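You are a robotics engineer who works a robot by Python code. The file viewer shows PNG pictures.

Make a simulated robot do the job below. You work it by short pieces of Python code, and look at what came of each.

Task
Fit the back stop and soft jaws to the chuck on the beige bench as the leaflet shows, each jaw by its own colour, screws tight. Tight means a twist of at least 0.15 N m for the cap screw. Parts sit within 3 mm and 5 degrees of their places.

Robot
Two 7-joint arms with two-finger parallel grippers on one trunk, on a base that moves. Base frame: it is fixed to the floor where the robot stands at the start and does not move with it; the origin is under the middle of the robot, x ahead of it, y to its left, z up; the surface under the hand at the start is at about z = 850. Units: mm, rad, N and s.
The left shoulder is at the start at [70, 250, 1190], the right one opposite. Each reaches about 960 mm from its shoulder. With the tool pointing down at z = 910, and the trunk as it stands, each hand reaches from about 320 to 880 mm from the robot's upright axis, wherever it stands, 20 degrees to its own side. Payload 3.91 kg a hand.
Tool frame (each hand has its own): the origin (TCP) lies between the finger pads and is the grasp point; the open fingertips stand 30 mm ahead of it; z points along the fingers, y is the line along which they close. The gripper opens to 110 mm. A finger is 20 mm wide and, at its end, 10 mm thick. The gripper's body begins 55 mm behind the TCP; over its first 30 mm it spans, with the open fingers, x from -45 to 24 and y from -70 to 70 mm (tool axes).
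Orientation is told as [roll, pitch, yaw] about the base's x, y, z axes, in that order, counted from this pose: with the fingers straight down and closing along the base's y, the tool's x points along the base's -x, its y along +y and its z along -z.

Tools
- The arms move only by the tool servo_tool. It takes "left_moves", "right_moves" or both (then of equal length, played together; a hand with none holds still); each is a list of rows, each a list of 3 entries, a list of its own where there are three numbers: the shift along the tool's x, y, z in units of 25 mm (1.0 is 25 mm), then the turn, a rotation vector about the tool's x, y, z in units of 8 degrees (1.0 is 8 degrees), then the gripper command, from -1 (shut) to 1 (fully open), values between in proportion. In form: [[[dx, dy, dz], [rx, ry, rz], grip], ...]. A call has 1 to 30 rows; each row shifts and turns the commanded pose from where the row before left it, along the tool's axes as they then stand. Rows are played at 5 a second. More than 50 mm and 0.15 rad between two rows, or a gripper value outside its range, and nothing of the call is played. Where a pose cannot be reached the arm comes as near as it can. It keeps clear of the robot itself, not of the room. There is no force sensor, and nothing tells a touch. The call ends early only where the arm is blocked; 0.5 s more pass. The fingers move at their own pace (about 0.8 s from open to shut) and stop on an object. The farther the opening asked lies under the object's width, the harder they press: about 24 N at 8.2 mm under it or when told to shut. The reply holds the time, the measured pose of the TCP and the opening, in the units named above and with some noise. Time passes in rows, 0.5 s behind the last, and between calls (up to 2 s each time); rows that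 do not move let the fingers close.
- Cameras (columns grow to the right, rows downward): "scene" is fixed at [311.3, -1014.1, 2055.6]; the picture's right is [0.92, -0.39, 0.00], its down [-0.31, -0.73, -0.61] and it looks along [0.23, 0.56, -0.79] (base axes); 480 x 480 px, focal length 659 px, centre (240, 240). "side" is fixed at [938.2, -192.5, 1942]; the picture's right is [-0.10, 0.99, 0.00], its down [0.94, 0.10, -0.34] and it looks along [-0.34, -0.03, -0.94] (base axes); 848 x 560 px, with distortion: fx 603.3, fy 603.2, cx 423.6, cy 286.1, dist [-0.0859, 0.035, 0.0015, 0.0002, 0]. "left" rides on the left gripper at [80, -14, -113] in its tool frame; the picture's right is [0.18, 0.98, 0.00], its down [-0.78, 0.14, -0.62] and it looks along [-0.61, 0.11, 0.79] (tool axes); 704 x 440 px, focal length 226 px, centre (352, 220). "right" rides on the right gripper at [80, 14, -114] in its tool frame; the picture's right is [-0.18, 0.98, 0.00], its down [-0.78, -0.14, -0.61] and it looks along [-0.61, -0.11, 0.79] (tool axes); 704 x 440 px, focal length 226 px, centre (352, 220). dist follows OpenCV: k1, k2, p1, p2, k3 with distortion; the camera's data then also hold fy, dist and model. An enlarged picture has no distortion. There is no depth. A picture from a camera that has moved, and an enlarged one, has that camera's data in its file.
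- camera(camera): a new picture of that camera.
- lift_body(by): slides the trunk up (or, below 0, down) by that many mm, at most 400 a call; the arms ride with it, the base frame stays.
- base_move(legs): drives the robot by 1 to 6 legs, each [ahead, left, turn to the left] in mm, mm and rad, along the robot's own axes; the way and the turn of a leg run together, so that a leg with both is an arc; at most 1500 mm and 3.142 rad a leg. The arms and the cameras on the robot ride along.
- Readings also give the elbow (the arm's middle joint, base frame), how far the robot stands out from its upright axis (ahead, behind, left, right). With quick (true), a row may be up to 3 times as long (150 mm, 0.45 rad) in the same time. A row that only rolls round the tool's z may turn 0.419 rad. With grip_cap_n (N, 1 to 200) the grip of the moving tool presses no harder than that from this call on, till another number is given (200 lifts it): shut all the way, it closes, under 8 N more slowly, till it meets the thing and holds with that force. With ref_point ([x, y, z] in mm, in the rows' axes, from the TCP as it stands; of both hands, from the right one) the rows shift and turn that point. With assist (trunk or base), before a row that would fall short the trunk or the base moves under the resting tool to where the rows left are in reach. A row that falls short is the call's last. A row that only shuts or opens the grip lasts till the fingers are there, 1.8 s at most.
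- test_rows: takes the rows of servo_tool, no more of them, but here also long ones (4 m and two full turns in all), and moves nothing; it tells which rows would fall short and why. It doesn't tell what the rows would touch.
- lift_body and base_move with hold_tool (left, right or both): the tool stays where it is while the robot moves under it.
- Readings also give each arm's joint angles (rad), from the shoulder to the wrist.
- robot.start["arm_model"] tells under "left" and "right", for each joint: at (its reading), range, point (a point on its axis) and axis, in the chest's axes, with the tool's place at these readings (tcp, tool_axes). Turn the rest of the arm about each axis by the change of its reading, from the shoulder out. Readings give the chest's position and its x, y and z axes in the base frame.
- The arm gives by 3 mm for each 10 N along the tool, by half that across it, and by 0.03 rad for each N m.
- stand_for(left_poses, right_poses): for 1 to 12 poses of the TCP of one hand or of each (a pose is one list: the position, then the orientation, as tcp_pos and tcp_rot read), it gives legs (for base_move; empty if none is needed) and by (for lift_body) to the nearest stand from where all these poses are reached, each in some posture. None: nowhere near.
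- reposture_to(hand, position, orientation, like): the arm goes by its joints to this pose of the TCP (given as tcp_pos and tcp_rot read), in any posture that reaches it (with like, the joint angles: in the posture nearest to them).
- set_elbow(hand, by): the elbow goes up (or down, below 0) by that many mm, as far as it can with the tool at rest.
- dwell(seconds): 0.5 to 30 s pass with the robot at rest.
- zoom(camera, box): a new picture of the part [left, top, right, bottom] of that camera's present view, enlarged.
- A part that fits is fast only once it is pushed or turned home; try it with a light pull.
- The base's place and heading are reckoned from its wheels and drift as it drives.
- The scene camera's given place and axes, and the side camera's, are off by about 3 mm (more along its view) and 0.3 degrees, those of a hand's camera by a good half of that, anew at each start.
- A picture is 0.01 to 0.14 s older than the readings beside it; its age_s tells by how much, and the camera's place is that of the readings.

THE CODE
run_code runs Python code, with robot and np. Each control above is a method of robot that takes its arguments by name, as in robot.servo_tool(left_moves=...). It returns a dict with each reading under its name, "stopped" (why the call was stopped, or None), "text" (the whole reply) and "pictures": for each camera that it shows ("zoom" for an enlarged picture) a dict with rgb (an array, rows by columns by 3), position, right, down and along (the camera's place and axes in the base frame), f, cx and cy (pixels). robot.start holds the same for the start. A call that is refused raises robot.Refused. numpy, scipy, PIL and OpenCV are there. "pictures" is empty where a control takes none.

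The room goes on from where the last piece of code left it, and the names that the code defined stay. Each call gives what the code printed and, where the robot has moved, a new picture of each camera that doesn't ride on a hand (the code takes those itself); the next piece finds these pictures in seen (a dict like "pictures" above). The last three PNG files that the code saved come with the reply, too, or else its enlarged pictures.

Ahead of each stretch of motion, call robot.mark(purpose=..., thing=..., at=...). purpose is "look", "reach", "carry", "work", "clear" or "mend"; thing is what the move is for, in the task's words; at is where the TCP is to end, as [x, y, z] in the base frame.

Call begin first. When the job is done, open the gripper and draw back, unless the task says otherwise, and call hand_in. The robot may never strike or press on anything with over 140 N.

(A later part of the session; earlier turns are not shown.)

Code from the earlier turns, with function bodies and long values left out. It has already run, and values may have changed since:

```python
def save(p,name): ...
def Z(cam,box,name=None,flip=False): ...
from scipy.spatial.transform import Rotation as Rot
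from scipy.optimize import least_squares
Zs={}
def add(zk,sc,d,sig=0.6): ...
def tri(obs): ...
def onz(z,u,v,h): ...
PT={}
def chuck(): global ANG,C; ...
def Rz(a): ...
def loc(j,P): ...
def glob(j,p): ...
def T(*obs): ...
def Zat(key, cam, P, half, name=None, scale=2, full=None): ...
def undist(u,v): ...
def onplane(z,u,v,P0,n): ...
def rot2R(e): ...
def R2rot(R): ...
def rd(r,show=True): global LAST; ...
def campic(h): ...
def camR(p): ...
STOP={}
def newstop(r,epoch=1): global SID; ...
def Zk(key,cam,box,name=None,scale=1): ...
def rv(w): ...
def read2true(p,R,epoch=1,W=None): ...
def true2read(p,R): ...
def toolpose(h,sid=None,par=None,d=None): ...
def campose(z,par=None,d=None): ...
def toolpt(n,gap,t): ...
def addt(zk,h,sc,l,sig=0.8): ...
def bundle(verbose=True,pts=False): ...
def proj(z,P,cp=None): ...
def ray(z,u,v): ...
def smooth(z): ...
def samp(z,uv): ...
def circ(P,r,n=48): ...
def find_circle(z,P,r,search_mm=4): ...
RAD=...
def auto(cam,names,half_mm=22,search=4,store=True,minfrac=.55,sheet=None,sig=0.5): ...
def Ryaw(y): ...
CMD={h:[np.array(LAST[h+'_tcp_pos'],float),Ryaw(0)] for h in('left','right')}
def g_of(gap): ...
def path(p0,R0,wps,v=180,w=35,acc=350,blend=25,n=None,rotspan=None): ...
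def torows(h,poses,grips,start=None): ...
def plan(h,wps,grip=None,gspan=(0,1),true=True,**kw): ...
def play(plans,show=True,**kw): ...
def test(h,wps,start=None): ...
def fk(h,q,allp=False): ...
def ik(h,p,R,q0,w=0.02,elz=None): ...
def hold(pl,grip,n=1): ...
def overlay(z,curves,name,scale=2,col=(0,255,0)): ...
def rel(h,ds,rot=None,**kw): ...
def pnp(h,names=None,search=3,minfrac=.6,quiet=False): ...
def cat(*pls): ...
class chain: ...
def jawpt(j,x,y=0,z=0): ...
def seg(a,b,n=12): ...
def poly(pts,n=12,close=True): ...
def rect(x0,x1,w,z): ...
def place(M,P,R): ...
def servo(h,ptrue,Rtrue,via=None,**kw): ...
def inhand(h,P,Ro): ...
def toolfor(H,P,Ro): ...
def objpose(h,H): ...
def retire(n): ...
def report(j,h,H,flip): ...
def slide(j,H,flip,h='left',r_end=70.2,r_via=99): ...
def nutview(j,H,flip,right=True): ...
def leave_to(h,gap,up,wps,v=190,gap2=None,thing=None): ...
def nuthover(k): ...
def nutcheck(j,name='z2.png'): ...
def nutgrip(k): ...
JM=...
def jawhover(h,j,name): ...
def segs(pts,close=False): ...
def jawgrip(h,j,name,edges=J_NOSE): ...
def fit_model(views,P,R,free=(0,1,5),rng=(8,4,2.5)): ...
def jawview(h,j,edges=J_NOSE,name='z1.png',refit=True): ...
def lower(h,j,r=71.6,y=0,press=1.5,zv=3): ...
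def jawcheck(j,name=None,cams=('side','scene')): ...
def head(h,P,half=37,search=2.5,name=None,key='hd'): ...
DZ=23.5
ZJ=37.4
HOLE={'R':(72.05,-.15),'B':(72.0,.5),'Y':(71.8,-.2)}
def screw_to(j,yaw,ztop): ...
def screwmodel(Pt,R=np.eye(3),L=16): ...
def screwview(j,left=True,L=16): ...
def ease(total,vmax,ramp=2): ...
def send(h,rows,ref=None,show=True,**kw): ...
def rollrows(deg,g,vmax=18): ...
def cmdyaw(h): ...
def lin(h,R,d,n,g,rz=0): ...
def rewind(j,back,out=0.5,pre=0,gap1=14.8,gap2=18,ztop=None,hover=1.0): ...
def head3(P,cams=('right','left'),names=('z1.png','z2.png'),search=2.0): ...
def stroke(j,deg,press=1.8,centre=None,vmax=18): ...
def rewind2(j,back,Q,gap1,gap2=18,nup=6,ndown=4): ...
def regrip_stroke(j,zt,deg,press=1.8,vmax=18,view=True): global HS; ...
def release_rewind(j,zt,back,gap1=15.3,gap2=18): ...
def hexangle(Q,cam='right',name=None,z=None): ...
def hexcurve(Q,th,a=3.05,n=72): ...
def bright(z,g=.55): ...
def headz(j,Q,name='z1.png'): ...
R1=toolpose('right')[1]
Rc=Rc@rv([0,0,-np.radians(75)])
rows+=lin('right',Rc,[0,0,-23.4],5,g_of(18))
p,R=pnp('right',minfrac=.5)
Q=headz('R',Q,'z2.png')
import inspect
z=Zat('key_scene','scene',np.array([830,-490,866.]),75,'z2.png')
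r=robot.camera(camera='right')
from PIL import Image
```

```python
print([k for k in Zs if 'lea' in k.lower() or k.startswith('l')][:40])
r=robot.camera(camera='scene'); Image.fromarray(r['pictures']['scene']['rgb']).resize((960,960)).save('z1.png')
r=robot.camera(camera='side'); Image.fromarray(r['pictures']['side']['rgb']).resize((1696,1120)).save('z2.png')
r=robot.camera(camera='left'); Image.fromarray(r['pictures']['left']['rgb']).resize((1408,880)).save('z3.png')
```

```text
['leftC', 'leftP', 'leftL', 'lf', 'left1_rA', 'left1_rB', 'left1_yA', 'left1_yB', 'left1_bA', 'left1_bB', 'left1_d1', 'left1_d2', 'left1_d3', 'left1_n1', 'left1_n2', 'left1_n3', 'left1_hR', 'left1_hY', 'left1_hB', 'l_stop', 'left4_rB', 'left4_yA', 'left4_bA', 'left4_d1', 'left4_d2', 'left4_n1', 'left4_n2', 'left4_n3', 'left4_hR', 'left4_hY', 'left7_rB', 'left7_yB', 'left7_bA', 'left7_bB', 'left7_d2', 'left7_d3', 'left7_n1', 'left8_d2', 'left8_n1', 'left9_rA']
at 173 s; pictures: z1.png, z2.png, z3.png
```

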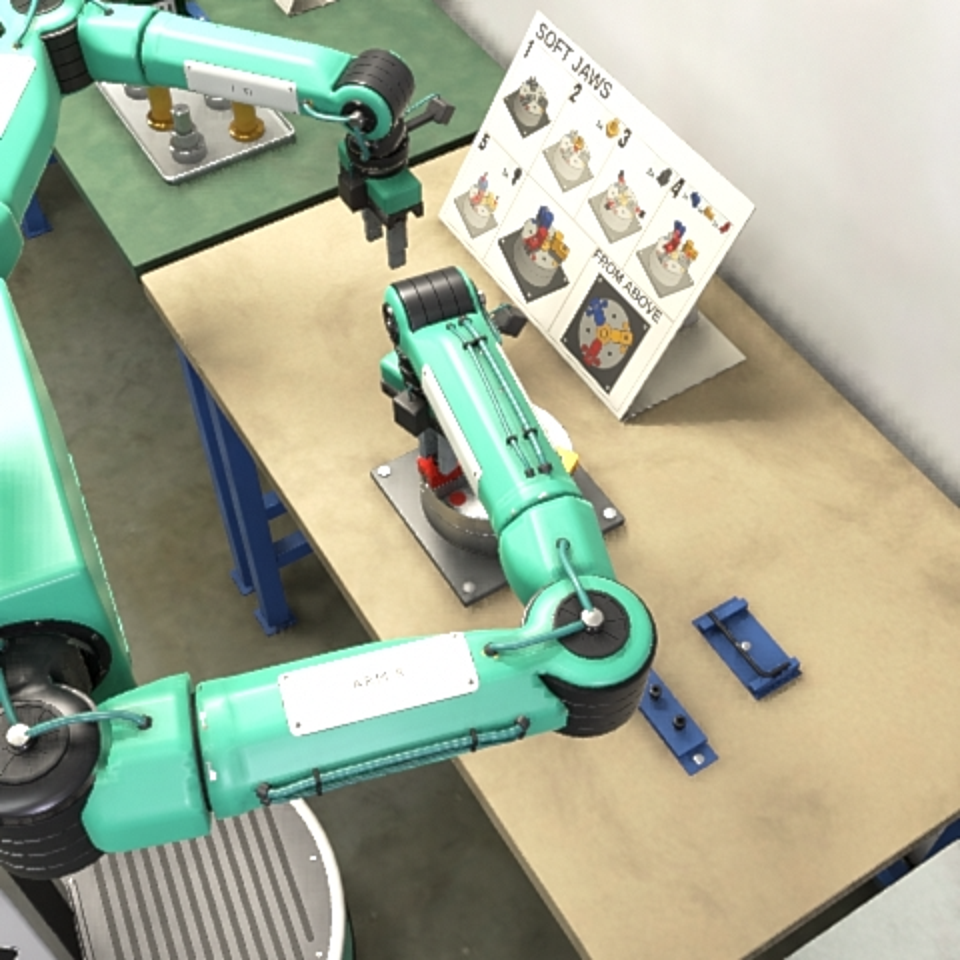

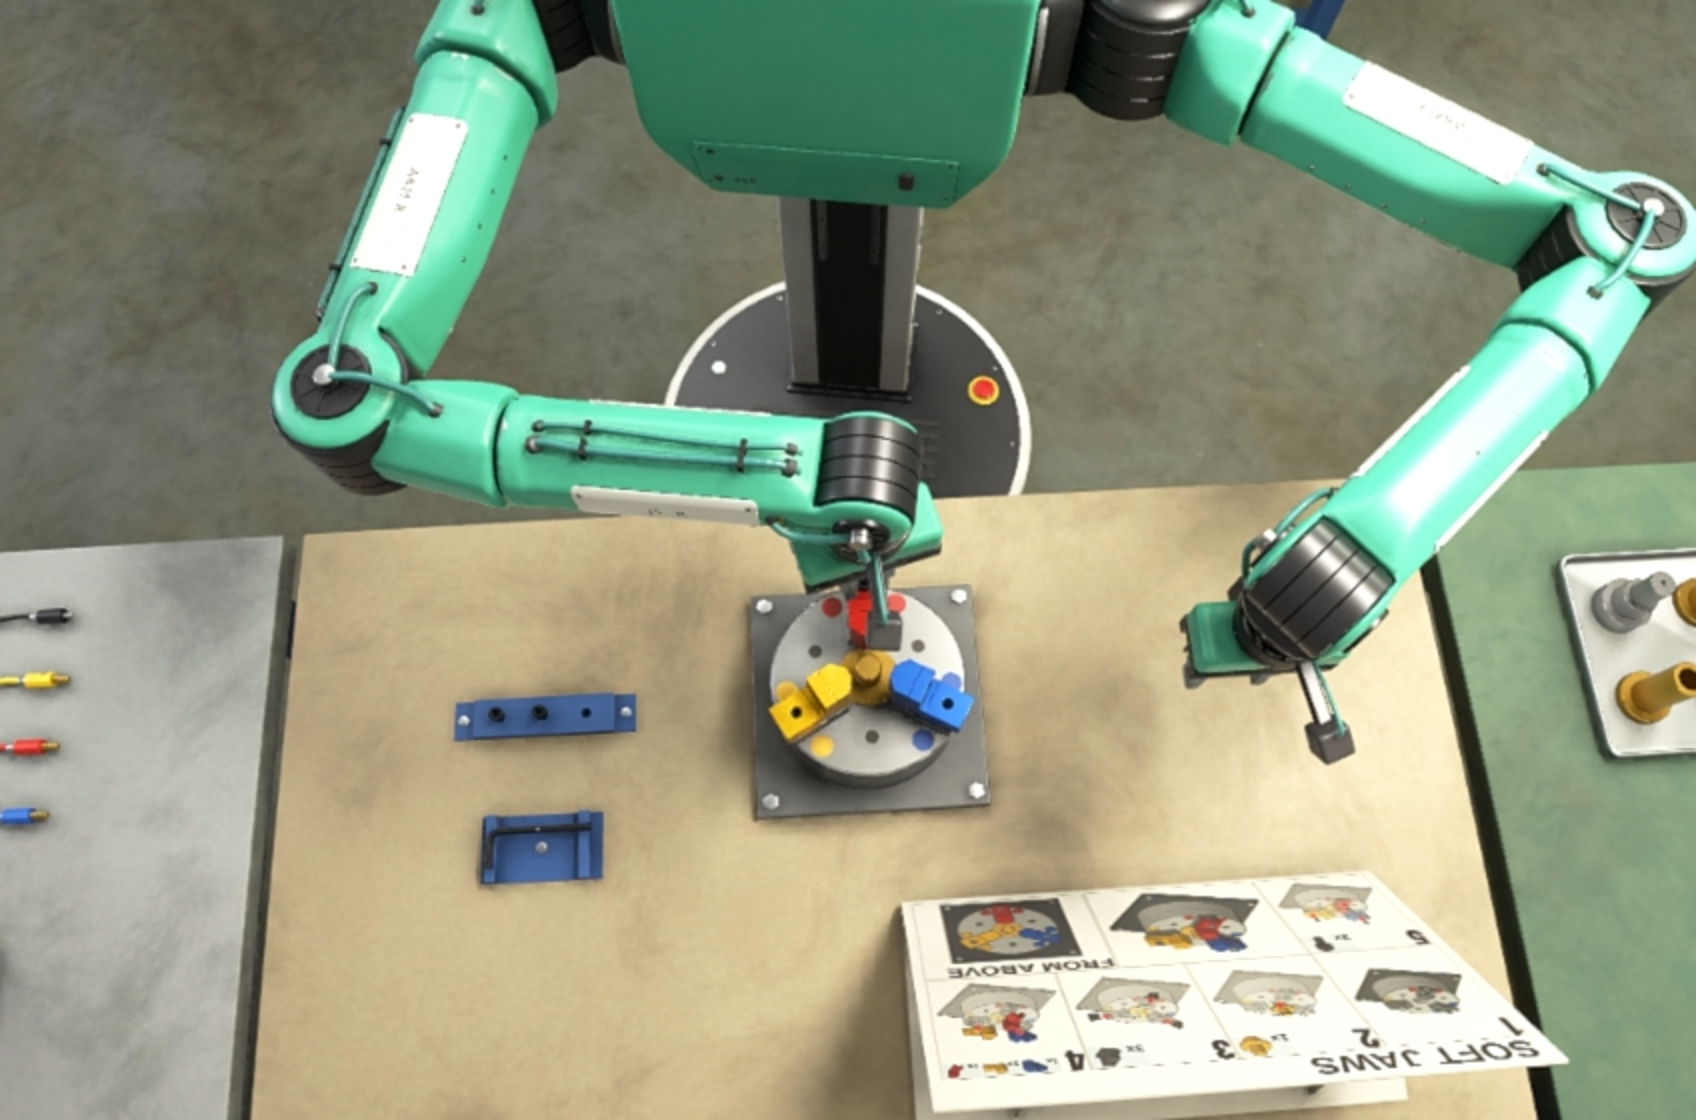

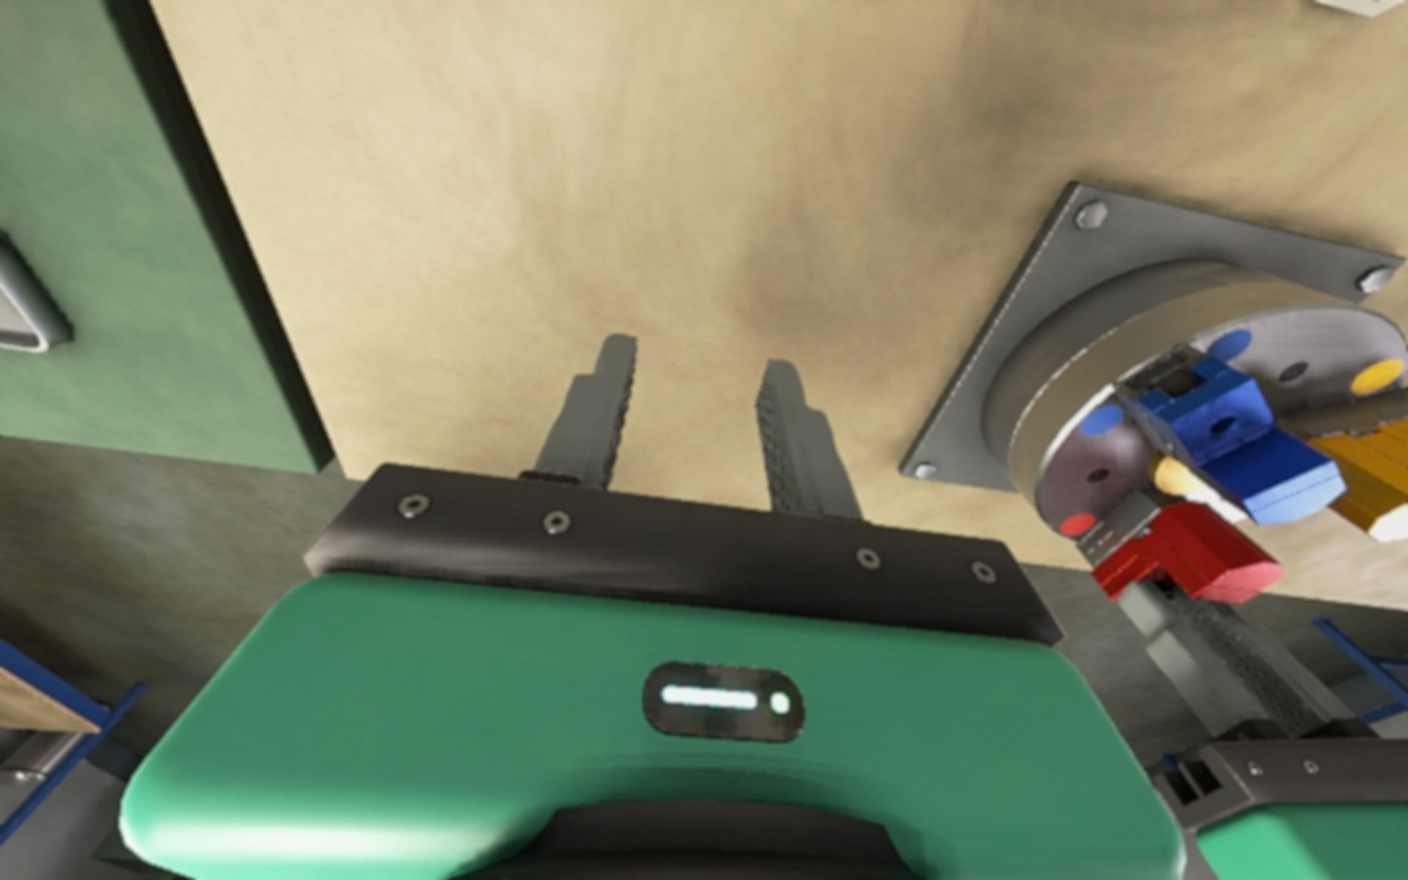

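```python
robot.mark(purpose='work',thing='cap screw of the red jaw',at=[600.6,-216.6,1001])
p,R=toolpose('right'); Q=head('right',glob('R',[*HOLE['R'],ZJ+8.2])); t=R.T@(Q-p); print(t, loc('R',Q))
th0=hexangle(Q)
HS=np.array([0,0,t[2]])
rows=[[[t[0]/25,t[1]/25,0.3/25],[0,0,0],-1],[[0,0,0],[0,0,0],-1]]+rollrows(30,-1,10)
r=send('right',rows)
pnp('right',minfrac=.5)
Q=head('right',glob('R',[*HOLE['R'],ZJ+8.2])); print(loc('R',Q)); th1=hexangle(Q,name='z1.png')
```

```text
head fit 0.92 -0.04
[-0.38 -0.33 23.96] [72.08 -0.19 45.6 ]
hex 34.0 argmax 34 contrast 14.9 rel. to hand 10.1
t174.9 sid50 right [ 601.7 -214.9 1000.7] [ -0.11   0.11 174.41] err [0.5  0.35 0.03] [-1.89 -2.49  6.4 ] gap 11.7 q [ 1.53  0.18 -1.53  1.74  1.53 -1.61 -1.48]
pnp right ['rA', 'bB', 'd1', 'd2'] rms 0.23 true [ 600.49 -216.6  1000.87] [ -0.14   0.14 174.37] true-cmd [-0.23 -0.04  0.2 ] [-1.57 -3.03  6.93]
head fit 0.25 -0.02
[74.59  0.14 45.6 ]
hex 13.6 argmax 4 contrast 3.1 rel. to hand 19.3
at 175 s; pictures: scene, side, z1.png
```

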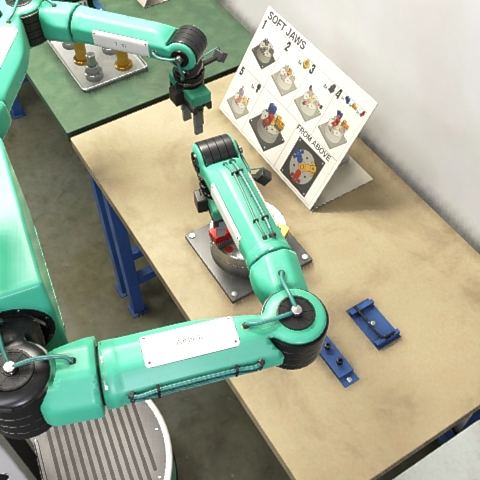

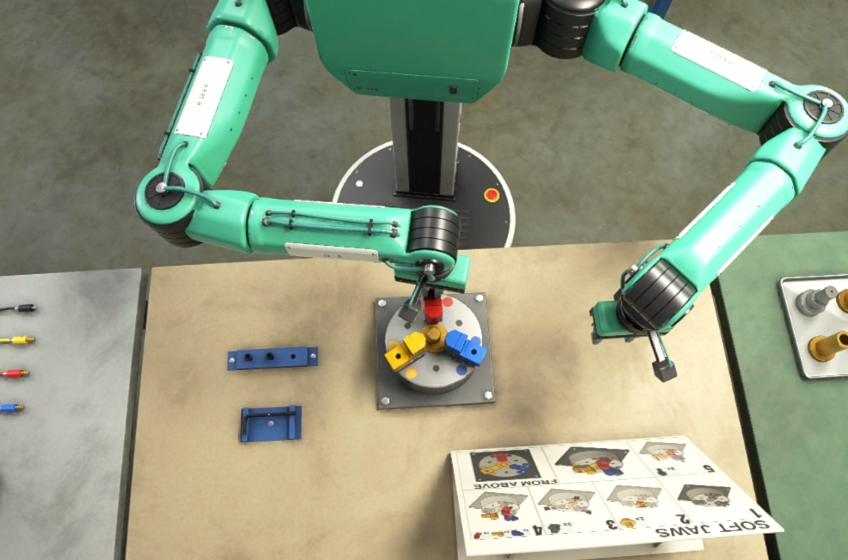

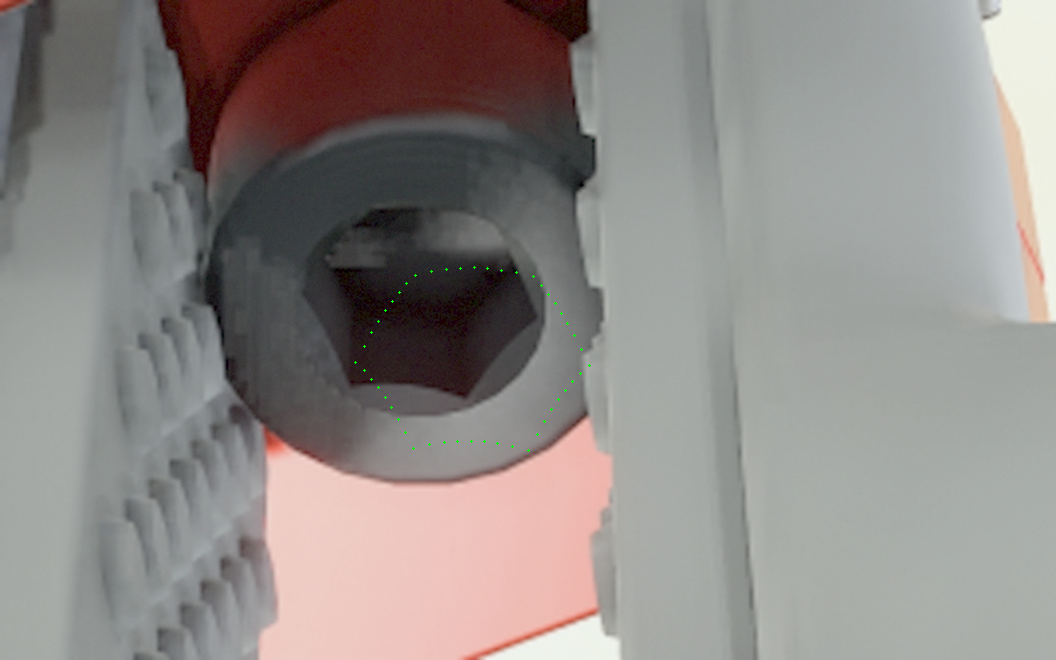

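```python
def hexpts(z,pts,zz,scale=1.5):
    P=np.array([onz(z,u/scale,v/scale,zz) for u,v in pts]); n=len(P)
    def res(x): 
        a=x[2]+np.arange(n)*x[3]*0+np.arange(n)*sg*np.pi/3
        return (P[:,:2]-x[:2]-x[3]*np.c_[np.cos(a),np.sin(a)]).ravel()
    best=None
    for sg in(1,-1):
        for a0 in np.arange(6)*np.pi/3:
            s=least_squares(res,[*P[:,:2].mean(0),a0,3.5])
            if s.x[3]>0 and(best is None or s.cost<best.cost): best=s
    print('centre',best.x[:2],'angle',np.degrees(best.x[2])%60,'r',best.x[3],'cost',best.cost); return best.x
x=hexpts(Zs['hx'],[(305,290),(350,386),(468,398),(536,318)],C[2]+ZJ+8.0)
print(loc('R',np.r_[x[:2],977]))
```

```text
centre [ 600.44 -216.5 ] angle 6.965029406897955 r 3.5241104956373412 cost 0.006049755056522939
[72.11 -0.11 45.33]
at 175 s; pictures: none, as the robot has not moved
```

```python
r=send('right',rollrows(150,-1,18))
pnp('right',minfrac=.5)
Q=glob('R',[72.1,-.1,ZJ+8.1]); th1=hexangle(Q,name='z1.png')
```

```text
t177.5 sid51 right [ 600.5 -216.4 1001.8] [ 0.06 -0.17 24.01] err [-0.7  -1.15  1.13] [-1.54 -2.62 -0.61] gap 11.8 q [ 1.5   0.17 -1.49  1.74  1.51 -1.65  1.15]
pnp right ['rA', 'rB', 'yA', 'bA', 'd1', 'd2'] rms 0.27 true [ 599.94 -216.63 1000.63] [ 0.07 -0.14 23.95] true-cmd [-0.79 -0.07 -0.04] [-1.64 -2.   -0.38]
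hex 36.6 argmax 36 contrast 14.8 rel. to hand 12.6
at 177 s; pictures: scene, side, z1.png
```

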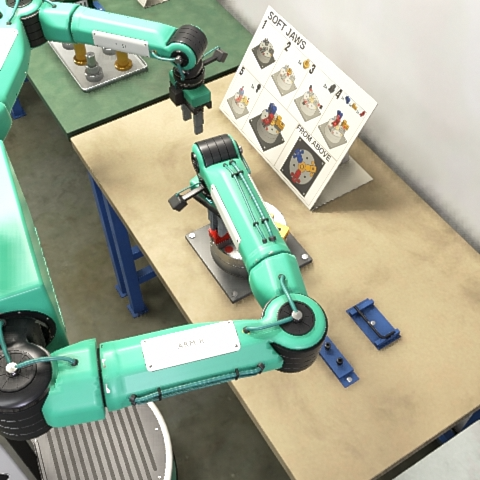

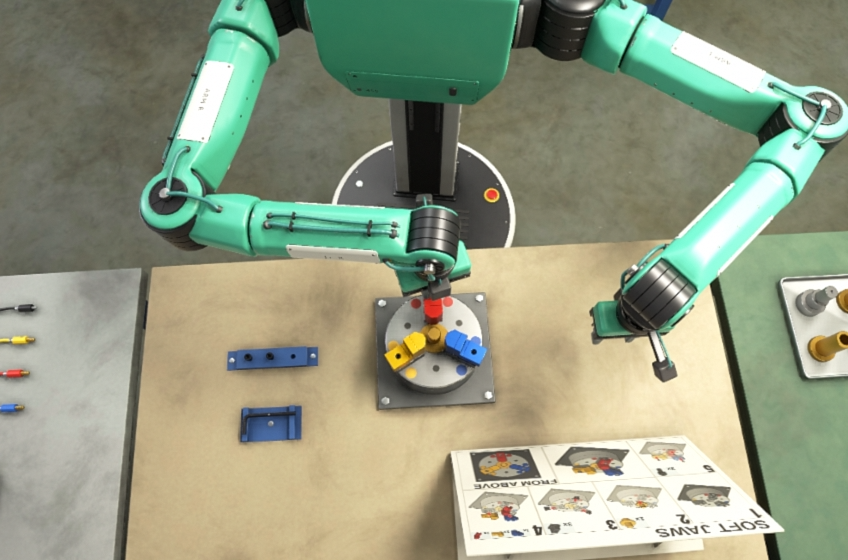

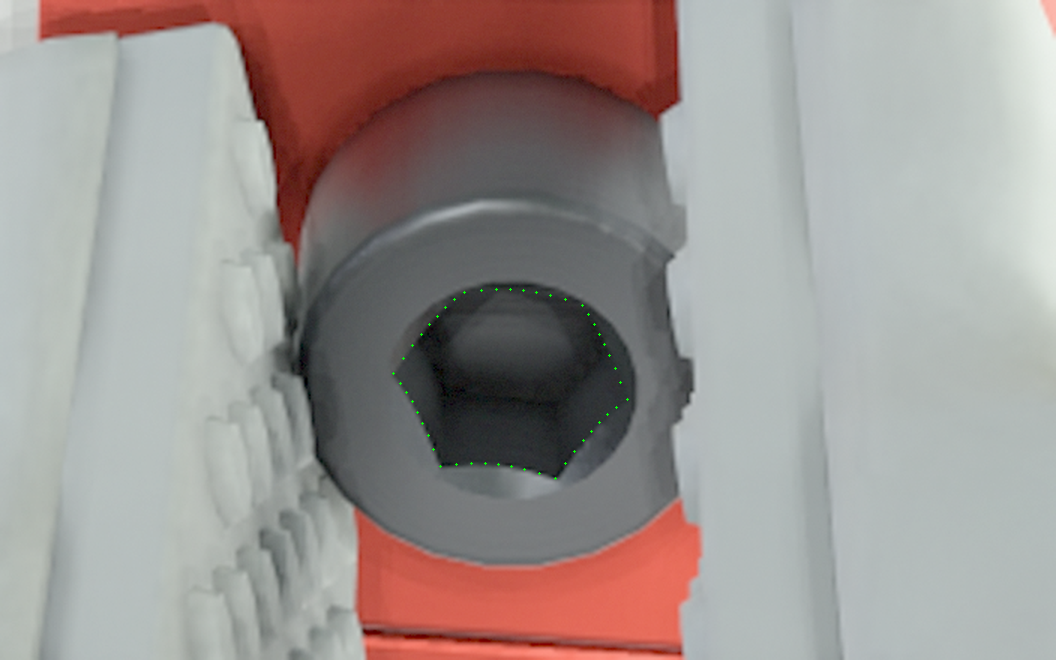

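```python
z=Zat('nutR','right',glob('R',[85,0,12]),45); overlay(bright(z),[],'z1.png',2)
pnp('left',quiet=True)
z=Zat('nutL','left',glob('R',[80,0,25]),28); overlay(bright(z),[],'z2.png',2)
z=Zat('nutLB','left',glob('B',[85,0,18]),28); overlay(bright(z),[],'z3.png',2)
print(JM if isinstance(JM,dict) else type(JM)); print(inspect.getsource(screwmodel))
```

```text
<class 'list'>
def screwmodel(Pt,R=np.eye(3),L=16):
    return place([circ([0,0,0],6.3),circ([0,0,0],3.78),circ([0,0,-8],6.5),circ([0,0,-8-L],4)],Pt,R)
at 177 s; pictures: z1.png, z2.png, z3.png
```

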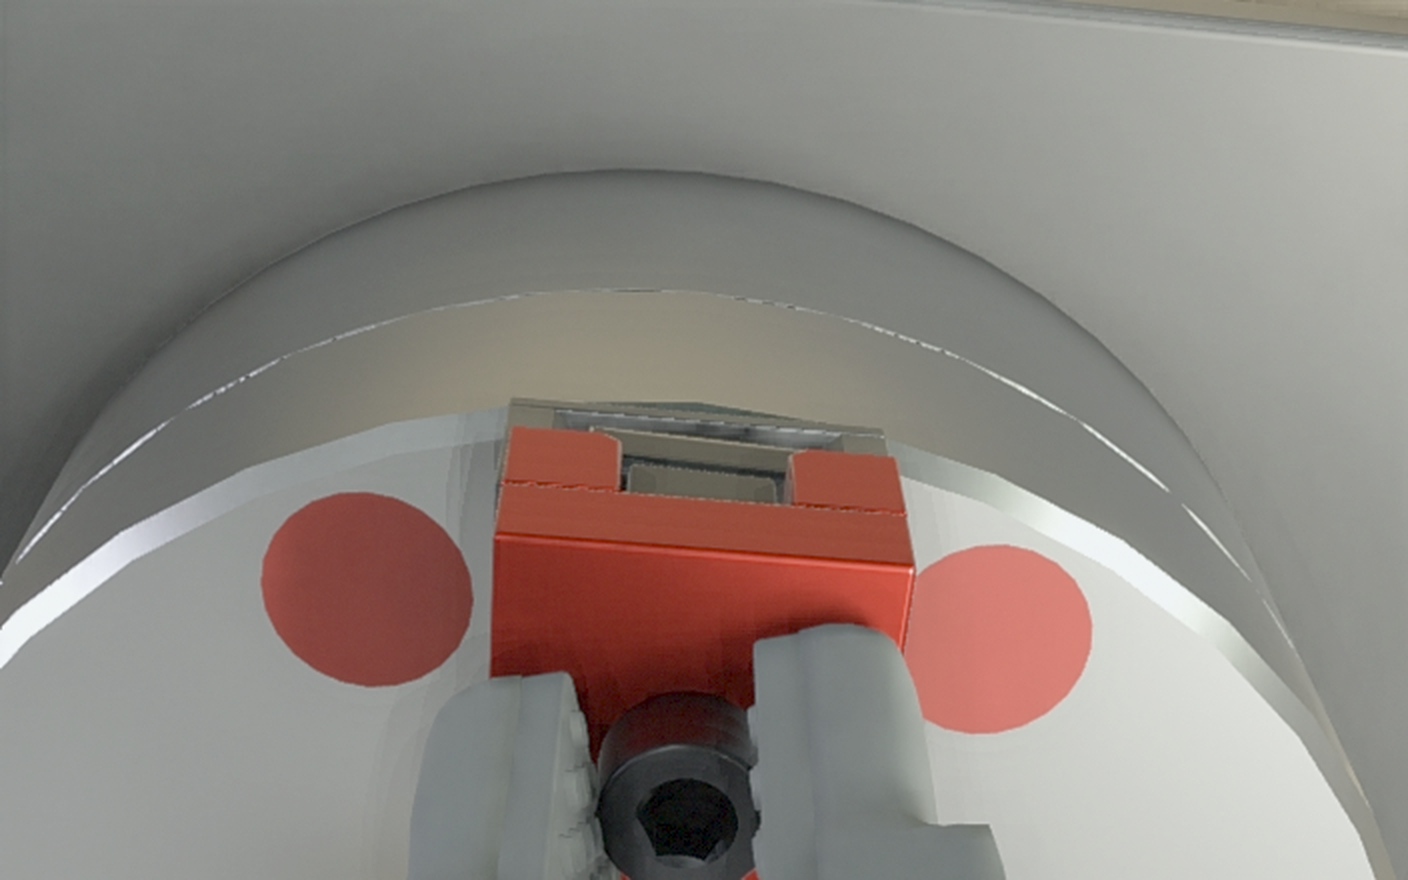

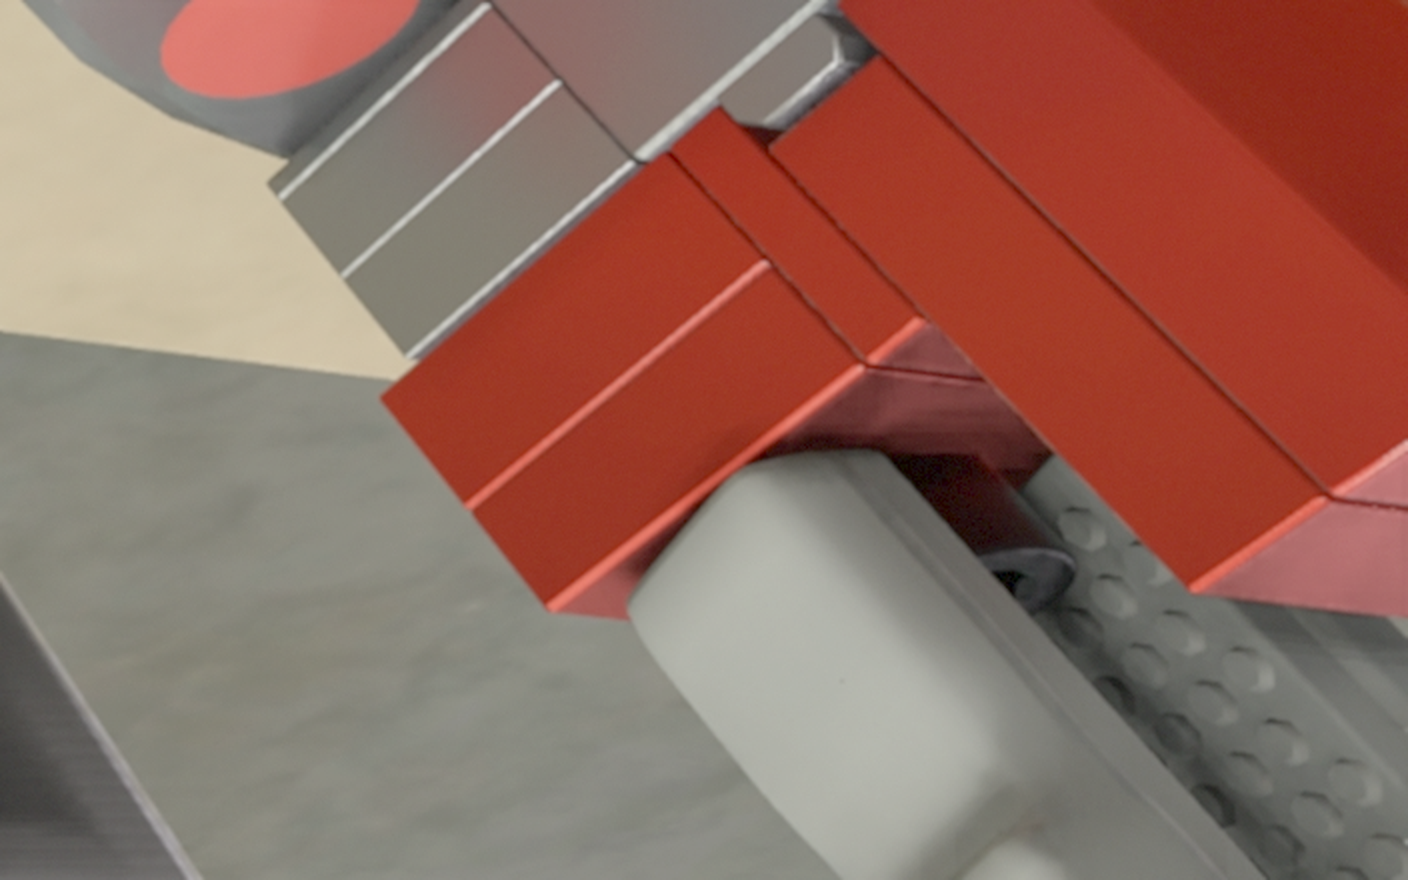

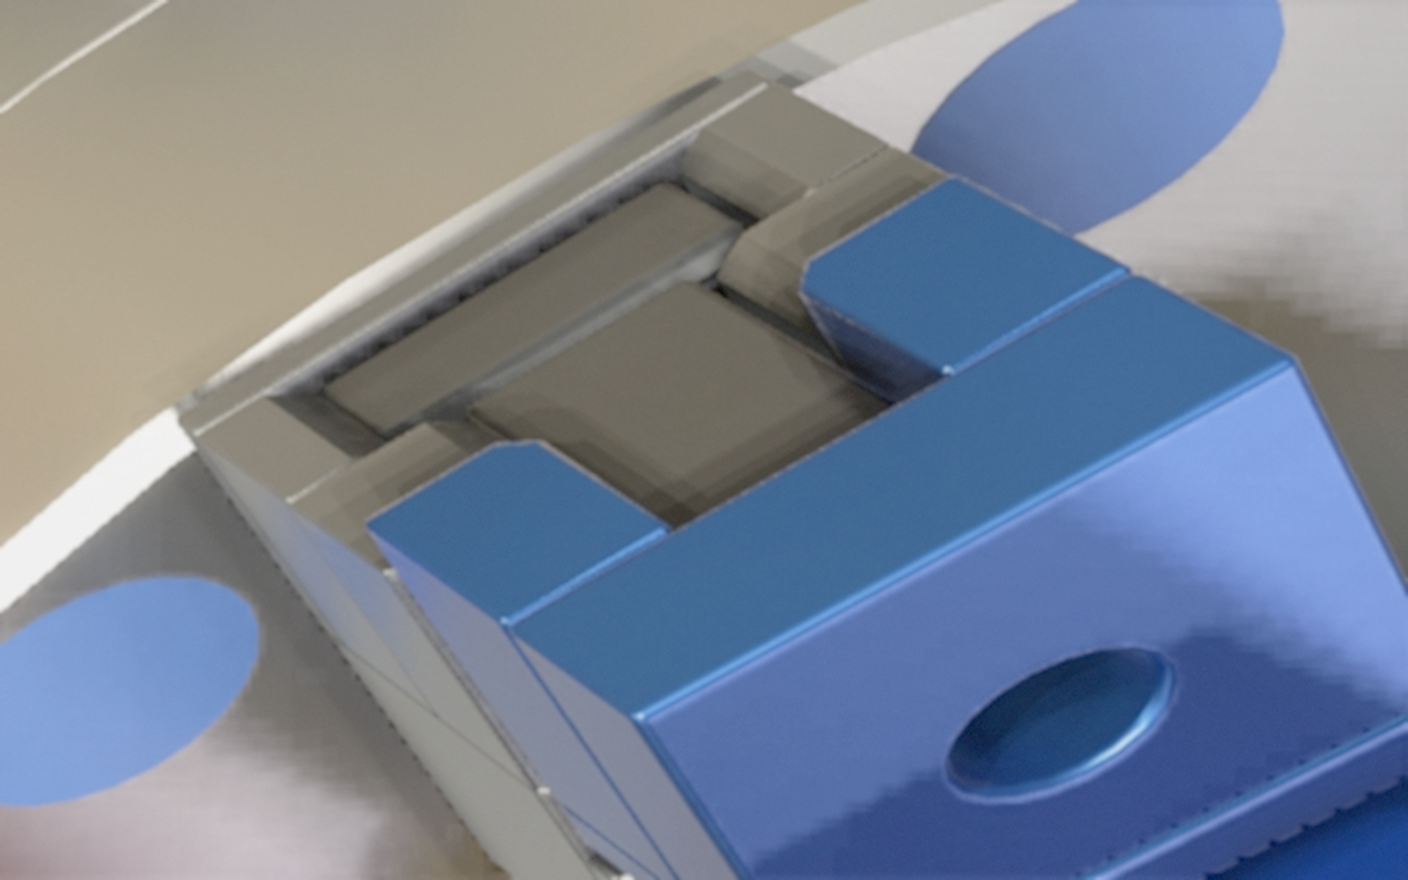

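```python
Znut0=Zs['nutR']
r=send('right',rollrows(103,-1,18))
pnp('right',minfrac=.5)
Q=glob('R',[72.1,-.1,ZJ+8.1]); th1=hexangle(Q,name='z1.png')
```

```text
t179.4 sid52 right [ 601.  -216.1 1002.1] [ -0.11   0.4  -78.9 ] err [-0.2  -0.85  1.43] [2.81 3.02 1.1 ] gap 11.6 q [ 1.48  0.18 -1.46  1.74  1.49 -1.67  2.94]
pnp right ['rB', 'yA', 'yB', 'bA', 'd2'] rms 0.37 true [ 600.56 -216.29 1001.05] [ -0.03   0.39 -78.89] true-cmd [-0.17  0.27  0.38] [2.92 1.62 2.42]
hex 33.4 argmax 34 contrast 12.8 rel. to hand 52.2
at 179 s; pictures: scene, side, z1.png
```

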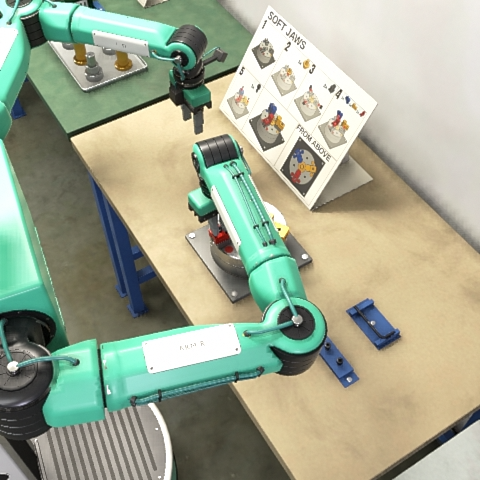

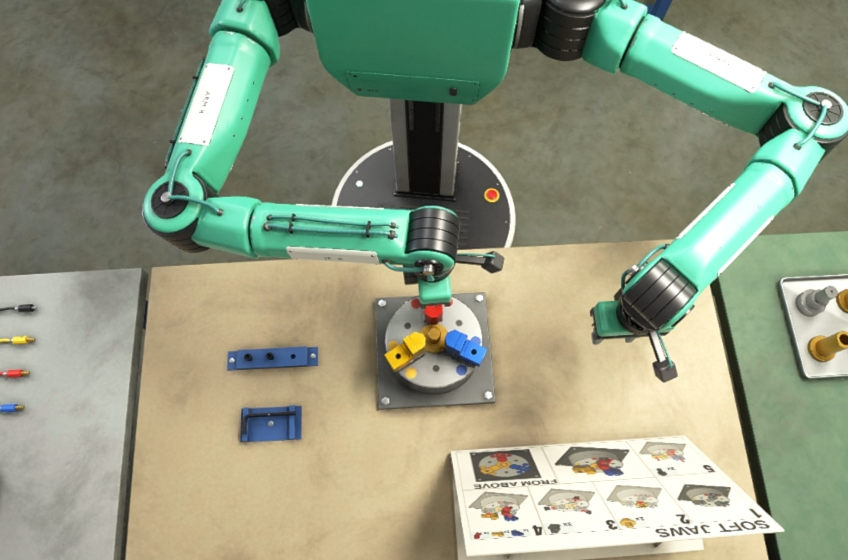

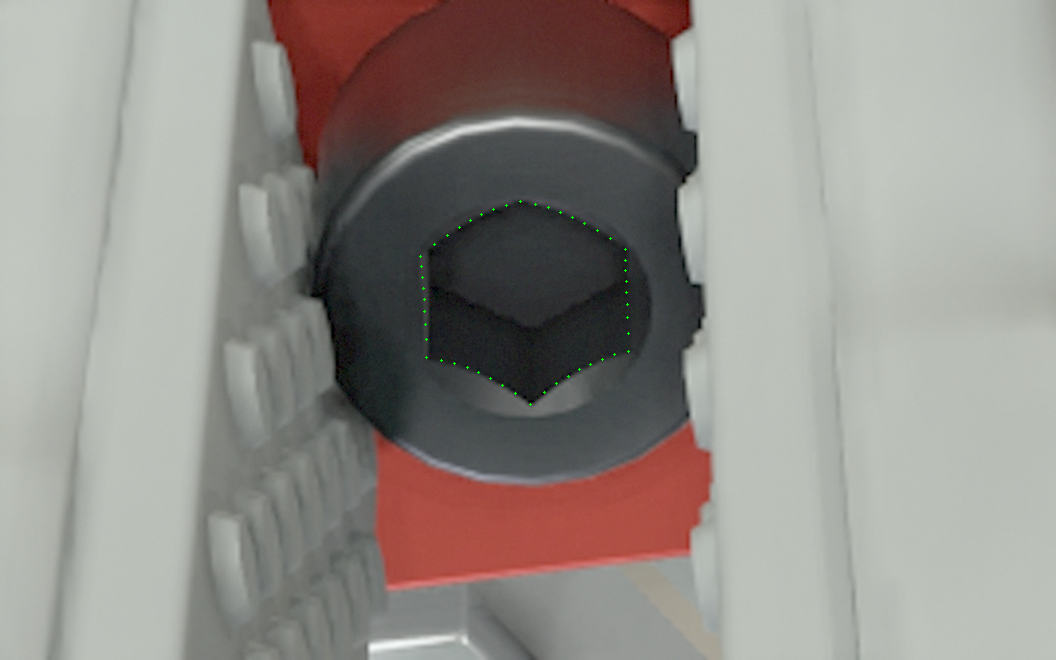

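```python
print(STOP[52]['right'].keys(), STOP[52].keys())
for s in range(34,53):
    a=STOP[s]['right']; y=np.degrees(R2rot(a['R'])[2])
    print(s,np.round(a['p'],1),round(y,2),a['gap'], np.round(a.get('d',np.zeros(6))[3:]*1000,1))
print(r['text'])
```

```text
dict_keys(['p', 'R', 'gap', 'd']) dict_keys(['epoch', 'left', 'right'])
34 [ 601.8 -216.1 1003.6] -171.03 11.6 [-0.9  0.1 -0.2]
35 [ 600. -215. 1003.] -68.98 11.6 [-1.1 -1.6  0.2]
36 [ 602.2 -215.1 1005.8] -146.05 17.6 [0.2 0.2 0.2]
37 [ 600.  -215.6 1003.3] -146.05 11.9 [-0.8 -0.4  0.7]
38 [ 600.4 -215.9 1004. ] -78.21 11.9 [ 0.  -0.4  4.4]
39 [ 600.1 -215.9 1004.4] -77.92 15.1 [ 0.9  0.5 -0.4]
40 [ 601.9 -216.1 1001.7] -145.88 17.9 [-0.3 -0.3 -2.6]
41 [ 601.7 -215.9 1000.8] -78.09 12.2 [ 0.7 -0.9  2.2]
42 [ 602.2 -216.2 1000.6] -146.1 18.0 [-0.  -0.2 -0.3]
43 [ 600.  -214.7 1000.5] -78.09 12.6 [ 0.7 -0.3  1. ]
44 [ 601.4 -214.1 1000.5] -145.82 18.4 [ 0.3 -0.   0.3]
45 [ 601.7 -213.9 1000. ] -21.08 11.9 [-0.  -0.  -0.4]
46 [ 600.4 -214.7 1001.5] -76.26 12.0 [-1.6 -0.6  2.5]
47 [ 600.2 -214.9 1001.4] -75.75 14.5 [ 1.2  0.8 -1.4]
48 [ 599.5 -214.4 1020.8] 129.26 17.5 [-0.7  0.5  0.2]
49 [ 602.2 -214.9 1001.1] -155.9 17.7 [ 0.  -0.3 -1.7]
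50 [ 601.7 -214.9 1000.7] 174.41 11.7 [ 0.3 -0.5  0.5]
51 [ 600.5 -216.4 1001.8] 24.01 11.8 [-0.1  0.6  0.2]
52 [ 601.  -216.1 1002.1] -78.9 11.6 [ 0.1 -1.4  1.3]
time: 179.4
left_tcp_pos: [655.4, 88.1, 1015.2]
left_tcp_rot: [0.003, 0.003, -2.979]
left_finger_gap: 43.9
left_joint angles: [1.641, 1.134, -1.613, 1.869, -1.541, 1.58, 0.894]
left_elbow: [361.4, 320.2, 1206.0]
right_tcp_pos: [601.0, -216.1, 1002.1]
right_tcp_rot: [-0.002, 0.007, -1.377]
right_finger_gap: 11.6
right_joint angles: [1.475, 0.176, -1.461, 1.744, 1.489, -1.67, 2.936]
right_elbow: [570.2, -586.0, 1154.6]
right joints allow a turn about the tool's z of: [0.175, -5.934]
trunk travel left (down, up): [-627.0, 313.0]
robot x, y, heading: [107.1, -286.0, 0.003]
stands out: [654.0, 290.0, 680.0, 357.0]
chest position: [110.8, -283.7, 1191.4]
chest axes: [[1.0, 0.0009, -0.0041], [-0.001, 1.0, -0.0019], [0.0041, 0.0019, 1.0]]
at 179 s; pictures: none, as the robot has not moved
```

```python
print(PT.get('s2'),PT.get('s3'),RAD.keys())
S2=np.array([717.8,-501.3,876.2]); S3=np.array([724,-540.8,876.2])
robot.mark(purpose='reach',thing='second cap screw',at=(S2+[0,0,42]).tolist())
h='right'; pc,Rc=CMD[h]; g1=g_of(15.0)
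po=[(pc,Rc)]; g=[g1]; zz=0
for dz in (1.2,2.2,3.6,6,9): zz+=dz; po.append((pc+[0,0,zz],Rc)); g.append(g1)
pt,Rt=read2true(pc,Rc)
wps=[true2read(*a) for a in [(pt+[0,0,50],Rt),(np.array([660,-380,1050.]),Ryaw(25)),(S2+[0,0,95],Ryaw(120)),(S2+[0,0,42],Ryaw(129))]]
p2=path(po[-1][0],Rc,wps,v=200,w=40,acc=500,blend=25)
n=len(p2); po+=p2; g+=list(g1+(g_of(26)-g1)*np.clip((np.arange(1,n+1)/n-.2)/.4,0,1))
print(len(po), max(np.degrees(Rot.from_matrix(po[i+1][1]@po[i][1].T).magnitude()) for i in range(len(po)-1)))
print(np.array([np.r_[a[0],np.degrees(R2rot(a[1])[2])] for a in po]))
```

```text
[ 718.18 -501.57  876.03] [ 724.41 -541.02  876.02] dict_keys(['rA', 'rB', 'yA', 'yB', 'bA', 'bB', 'd1', 'd2', 'd3', 'v1', 'v2', 'v3', 's2', 's3', 'stop'])
35 7.973518622455373
[[ 601.2  -215.25 1000.67  -78.96]
 [ 601.2  -215.25 1001.87  -78.96]
 [ 601.2  -215.25 1004.07  -78.96]
 [ 601.2  -215.25 1007.67  -78.96]
 [ 601.2  -215.25 1013.67  -78.96]
 [ 601.2  -215.25 1022.67  -78.96]
 [ 601.2  -215.25 1032.6   -78.96]
 [ 602.81 -219.67 1048.31  -76.14]
 [ 607.1  -231.45 1050.6   -68.64]
 [ 611.66 -243.98 1050.55  -60.66]
 [ 616.22 -256.5  1050.5   -52.69]
 [ 620.78 -269.02 1050.45  -44.72]
 [ 625.34 -281.54 1050.4   -36.74]
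 [ 629.9  -294.06 1050.35  -28.77]
 [ 634.46 -306.58 1050.3   -20.8 ]
 [ 639.02 -319.1  1050.24  -12.82]
 [ 643.58 -331.62 1050.19   -4.85]
 [ 648.14 -344.14 1050.14    3.12]
 [ 652.7  -356.66 1050.09   11.1 ]
 [ 657.26 -369.18 1050.04   19.07]
 [ 661.91 -380.95 1047.88   27.04]
 [ 666.76 -391.29 1041.75   35.02]
 [ 671.62 -401.47 1035.14   42.99]
 [ 676.48 -411.64 1028.52   50.96]
 [ 681.35 -421.82 1021.91   58.94]
 [ 686.21 -431.99 1015.3    66.91]
 [ 691.08 -442.17 1008.68   74.89]
 [ 695.94 -452.34 1002.07   82.86]
 [ 700.81 -462.52  995.45   90.83]
 [ 705.67 -472.69  988.84   98.81]
 [ 710.53 -482.87  982.23  106.78]
 [ 715.4  -493.04  975.61  114.75]
 [ 718.41 -499.34  956.34  122.27]
 [ 718.64 -499.83  928.13  127.39]
 [ 718.64 -499.83  918.2   129.07]]
at 179 s; pictures: none, as the robot has not moved
```

```python
def leave_slow(h,gap,wps,gap2,up=50,v=200,w=41,slow=(1.2,2.2,3.6,6,9)):
    pc,Rc=CMD[h]; g1=g_of(gap); po=[(pc,Rc)]; g=[g1]; zz=0
    for dz in slow: zz+=dz; po.append((pc+[0,0,zz],Rc)); g.append(g1)
    pt,Rt=read2true(pc,Rc)
    p2=path(po[-1][0],Rc,[true2read(*a) for a in [(pt+[0,0,up],Rt)]+wps],v=v,w=w,acc=500,blend=25)
    n=len(p2); po+=p2; g+=list(g1+(g_of(gap2)-g1)*np.clip((np.arange(1,n+1)/n-.2)/.4,0,1)); return po,g
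pl=leave_slow('right',15.0,[(np.array([665,-390,1050.]),Ryaw(15)),(S2+[0,0,90],Ryaw(82)),(S2+[0,0,42],Ryaw(89))],26)
print(len(pl[0]))
r=play({'right':pl})
pnp('right',['v1','v2','v3','s2','s3','d1','d2','d3','yA','yB'],minfrac=.5)
Q=head('right',S2,name='z1.png'); print(Q)
rr=robot.camera(camera='right'); Image.fromarray(rr['pictures']['right']['rgb']).resize((1408,880)).save('z2.png')
z=Zat('key_r1','right',np.array([828,-485,866.]),85,'z3.png')
```

```text
30
t185.9 sid53 right [ 717.8 -501.5  919.3] [ 0.    0.06 89.04] err [-0.84 -1.67  1.1 ] [-1.    0.02 -0.62] gap 25.9 q [ 1.36  0.73 -1.49  1.68  1.41 -1.53 -0.61]
pnp right ['v2', 's2', 's3'] rms 0.88 true [ 716.15 -502.01  918.02] [ 0.05 -0.   88.99] true-cmd [-1.65 -0.71 -0.18] [ 0.02  0.82 -0.16]
head fit 0.88 -0.06
[ 718.12 -501.38  876.2 ]
at 186 s; pictures: scene, side, z1.png, z2.png, z3.png
```

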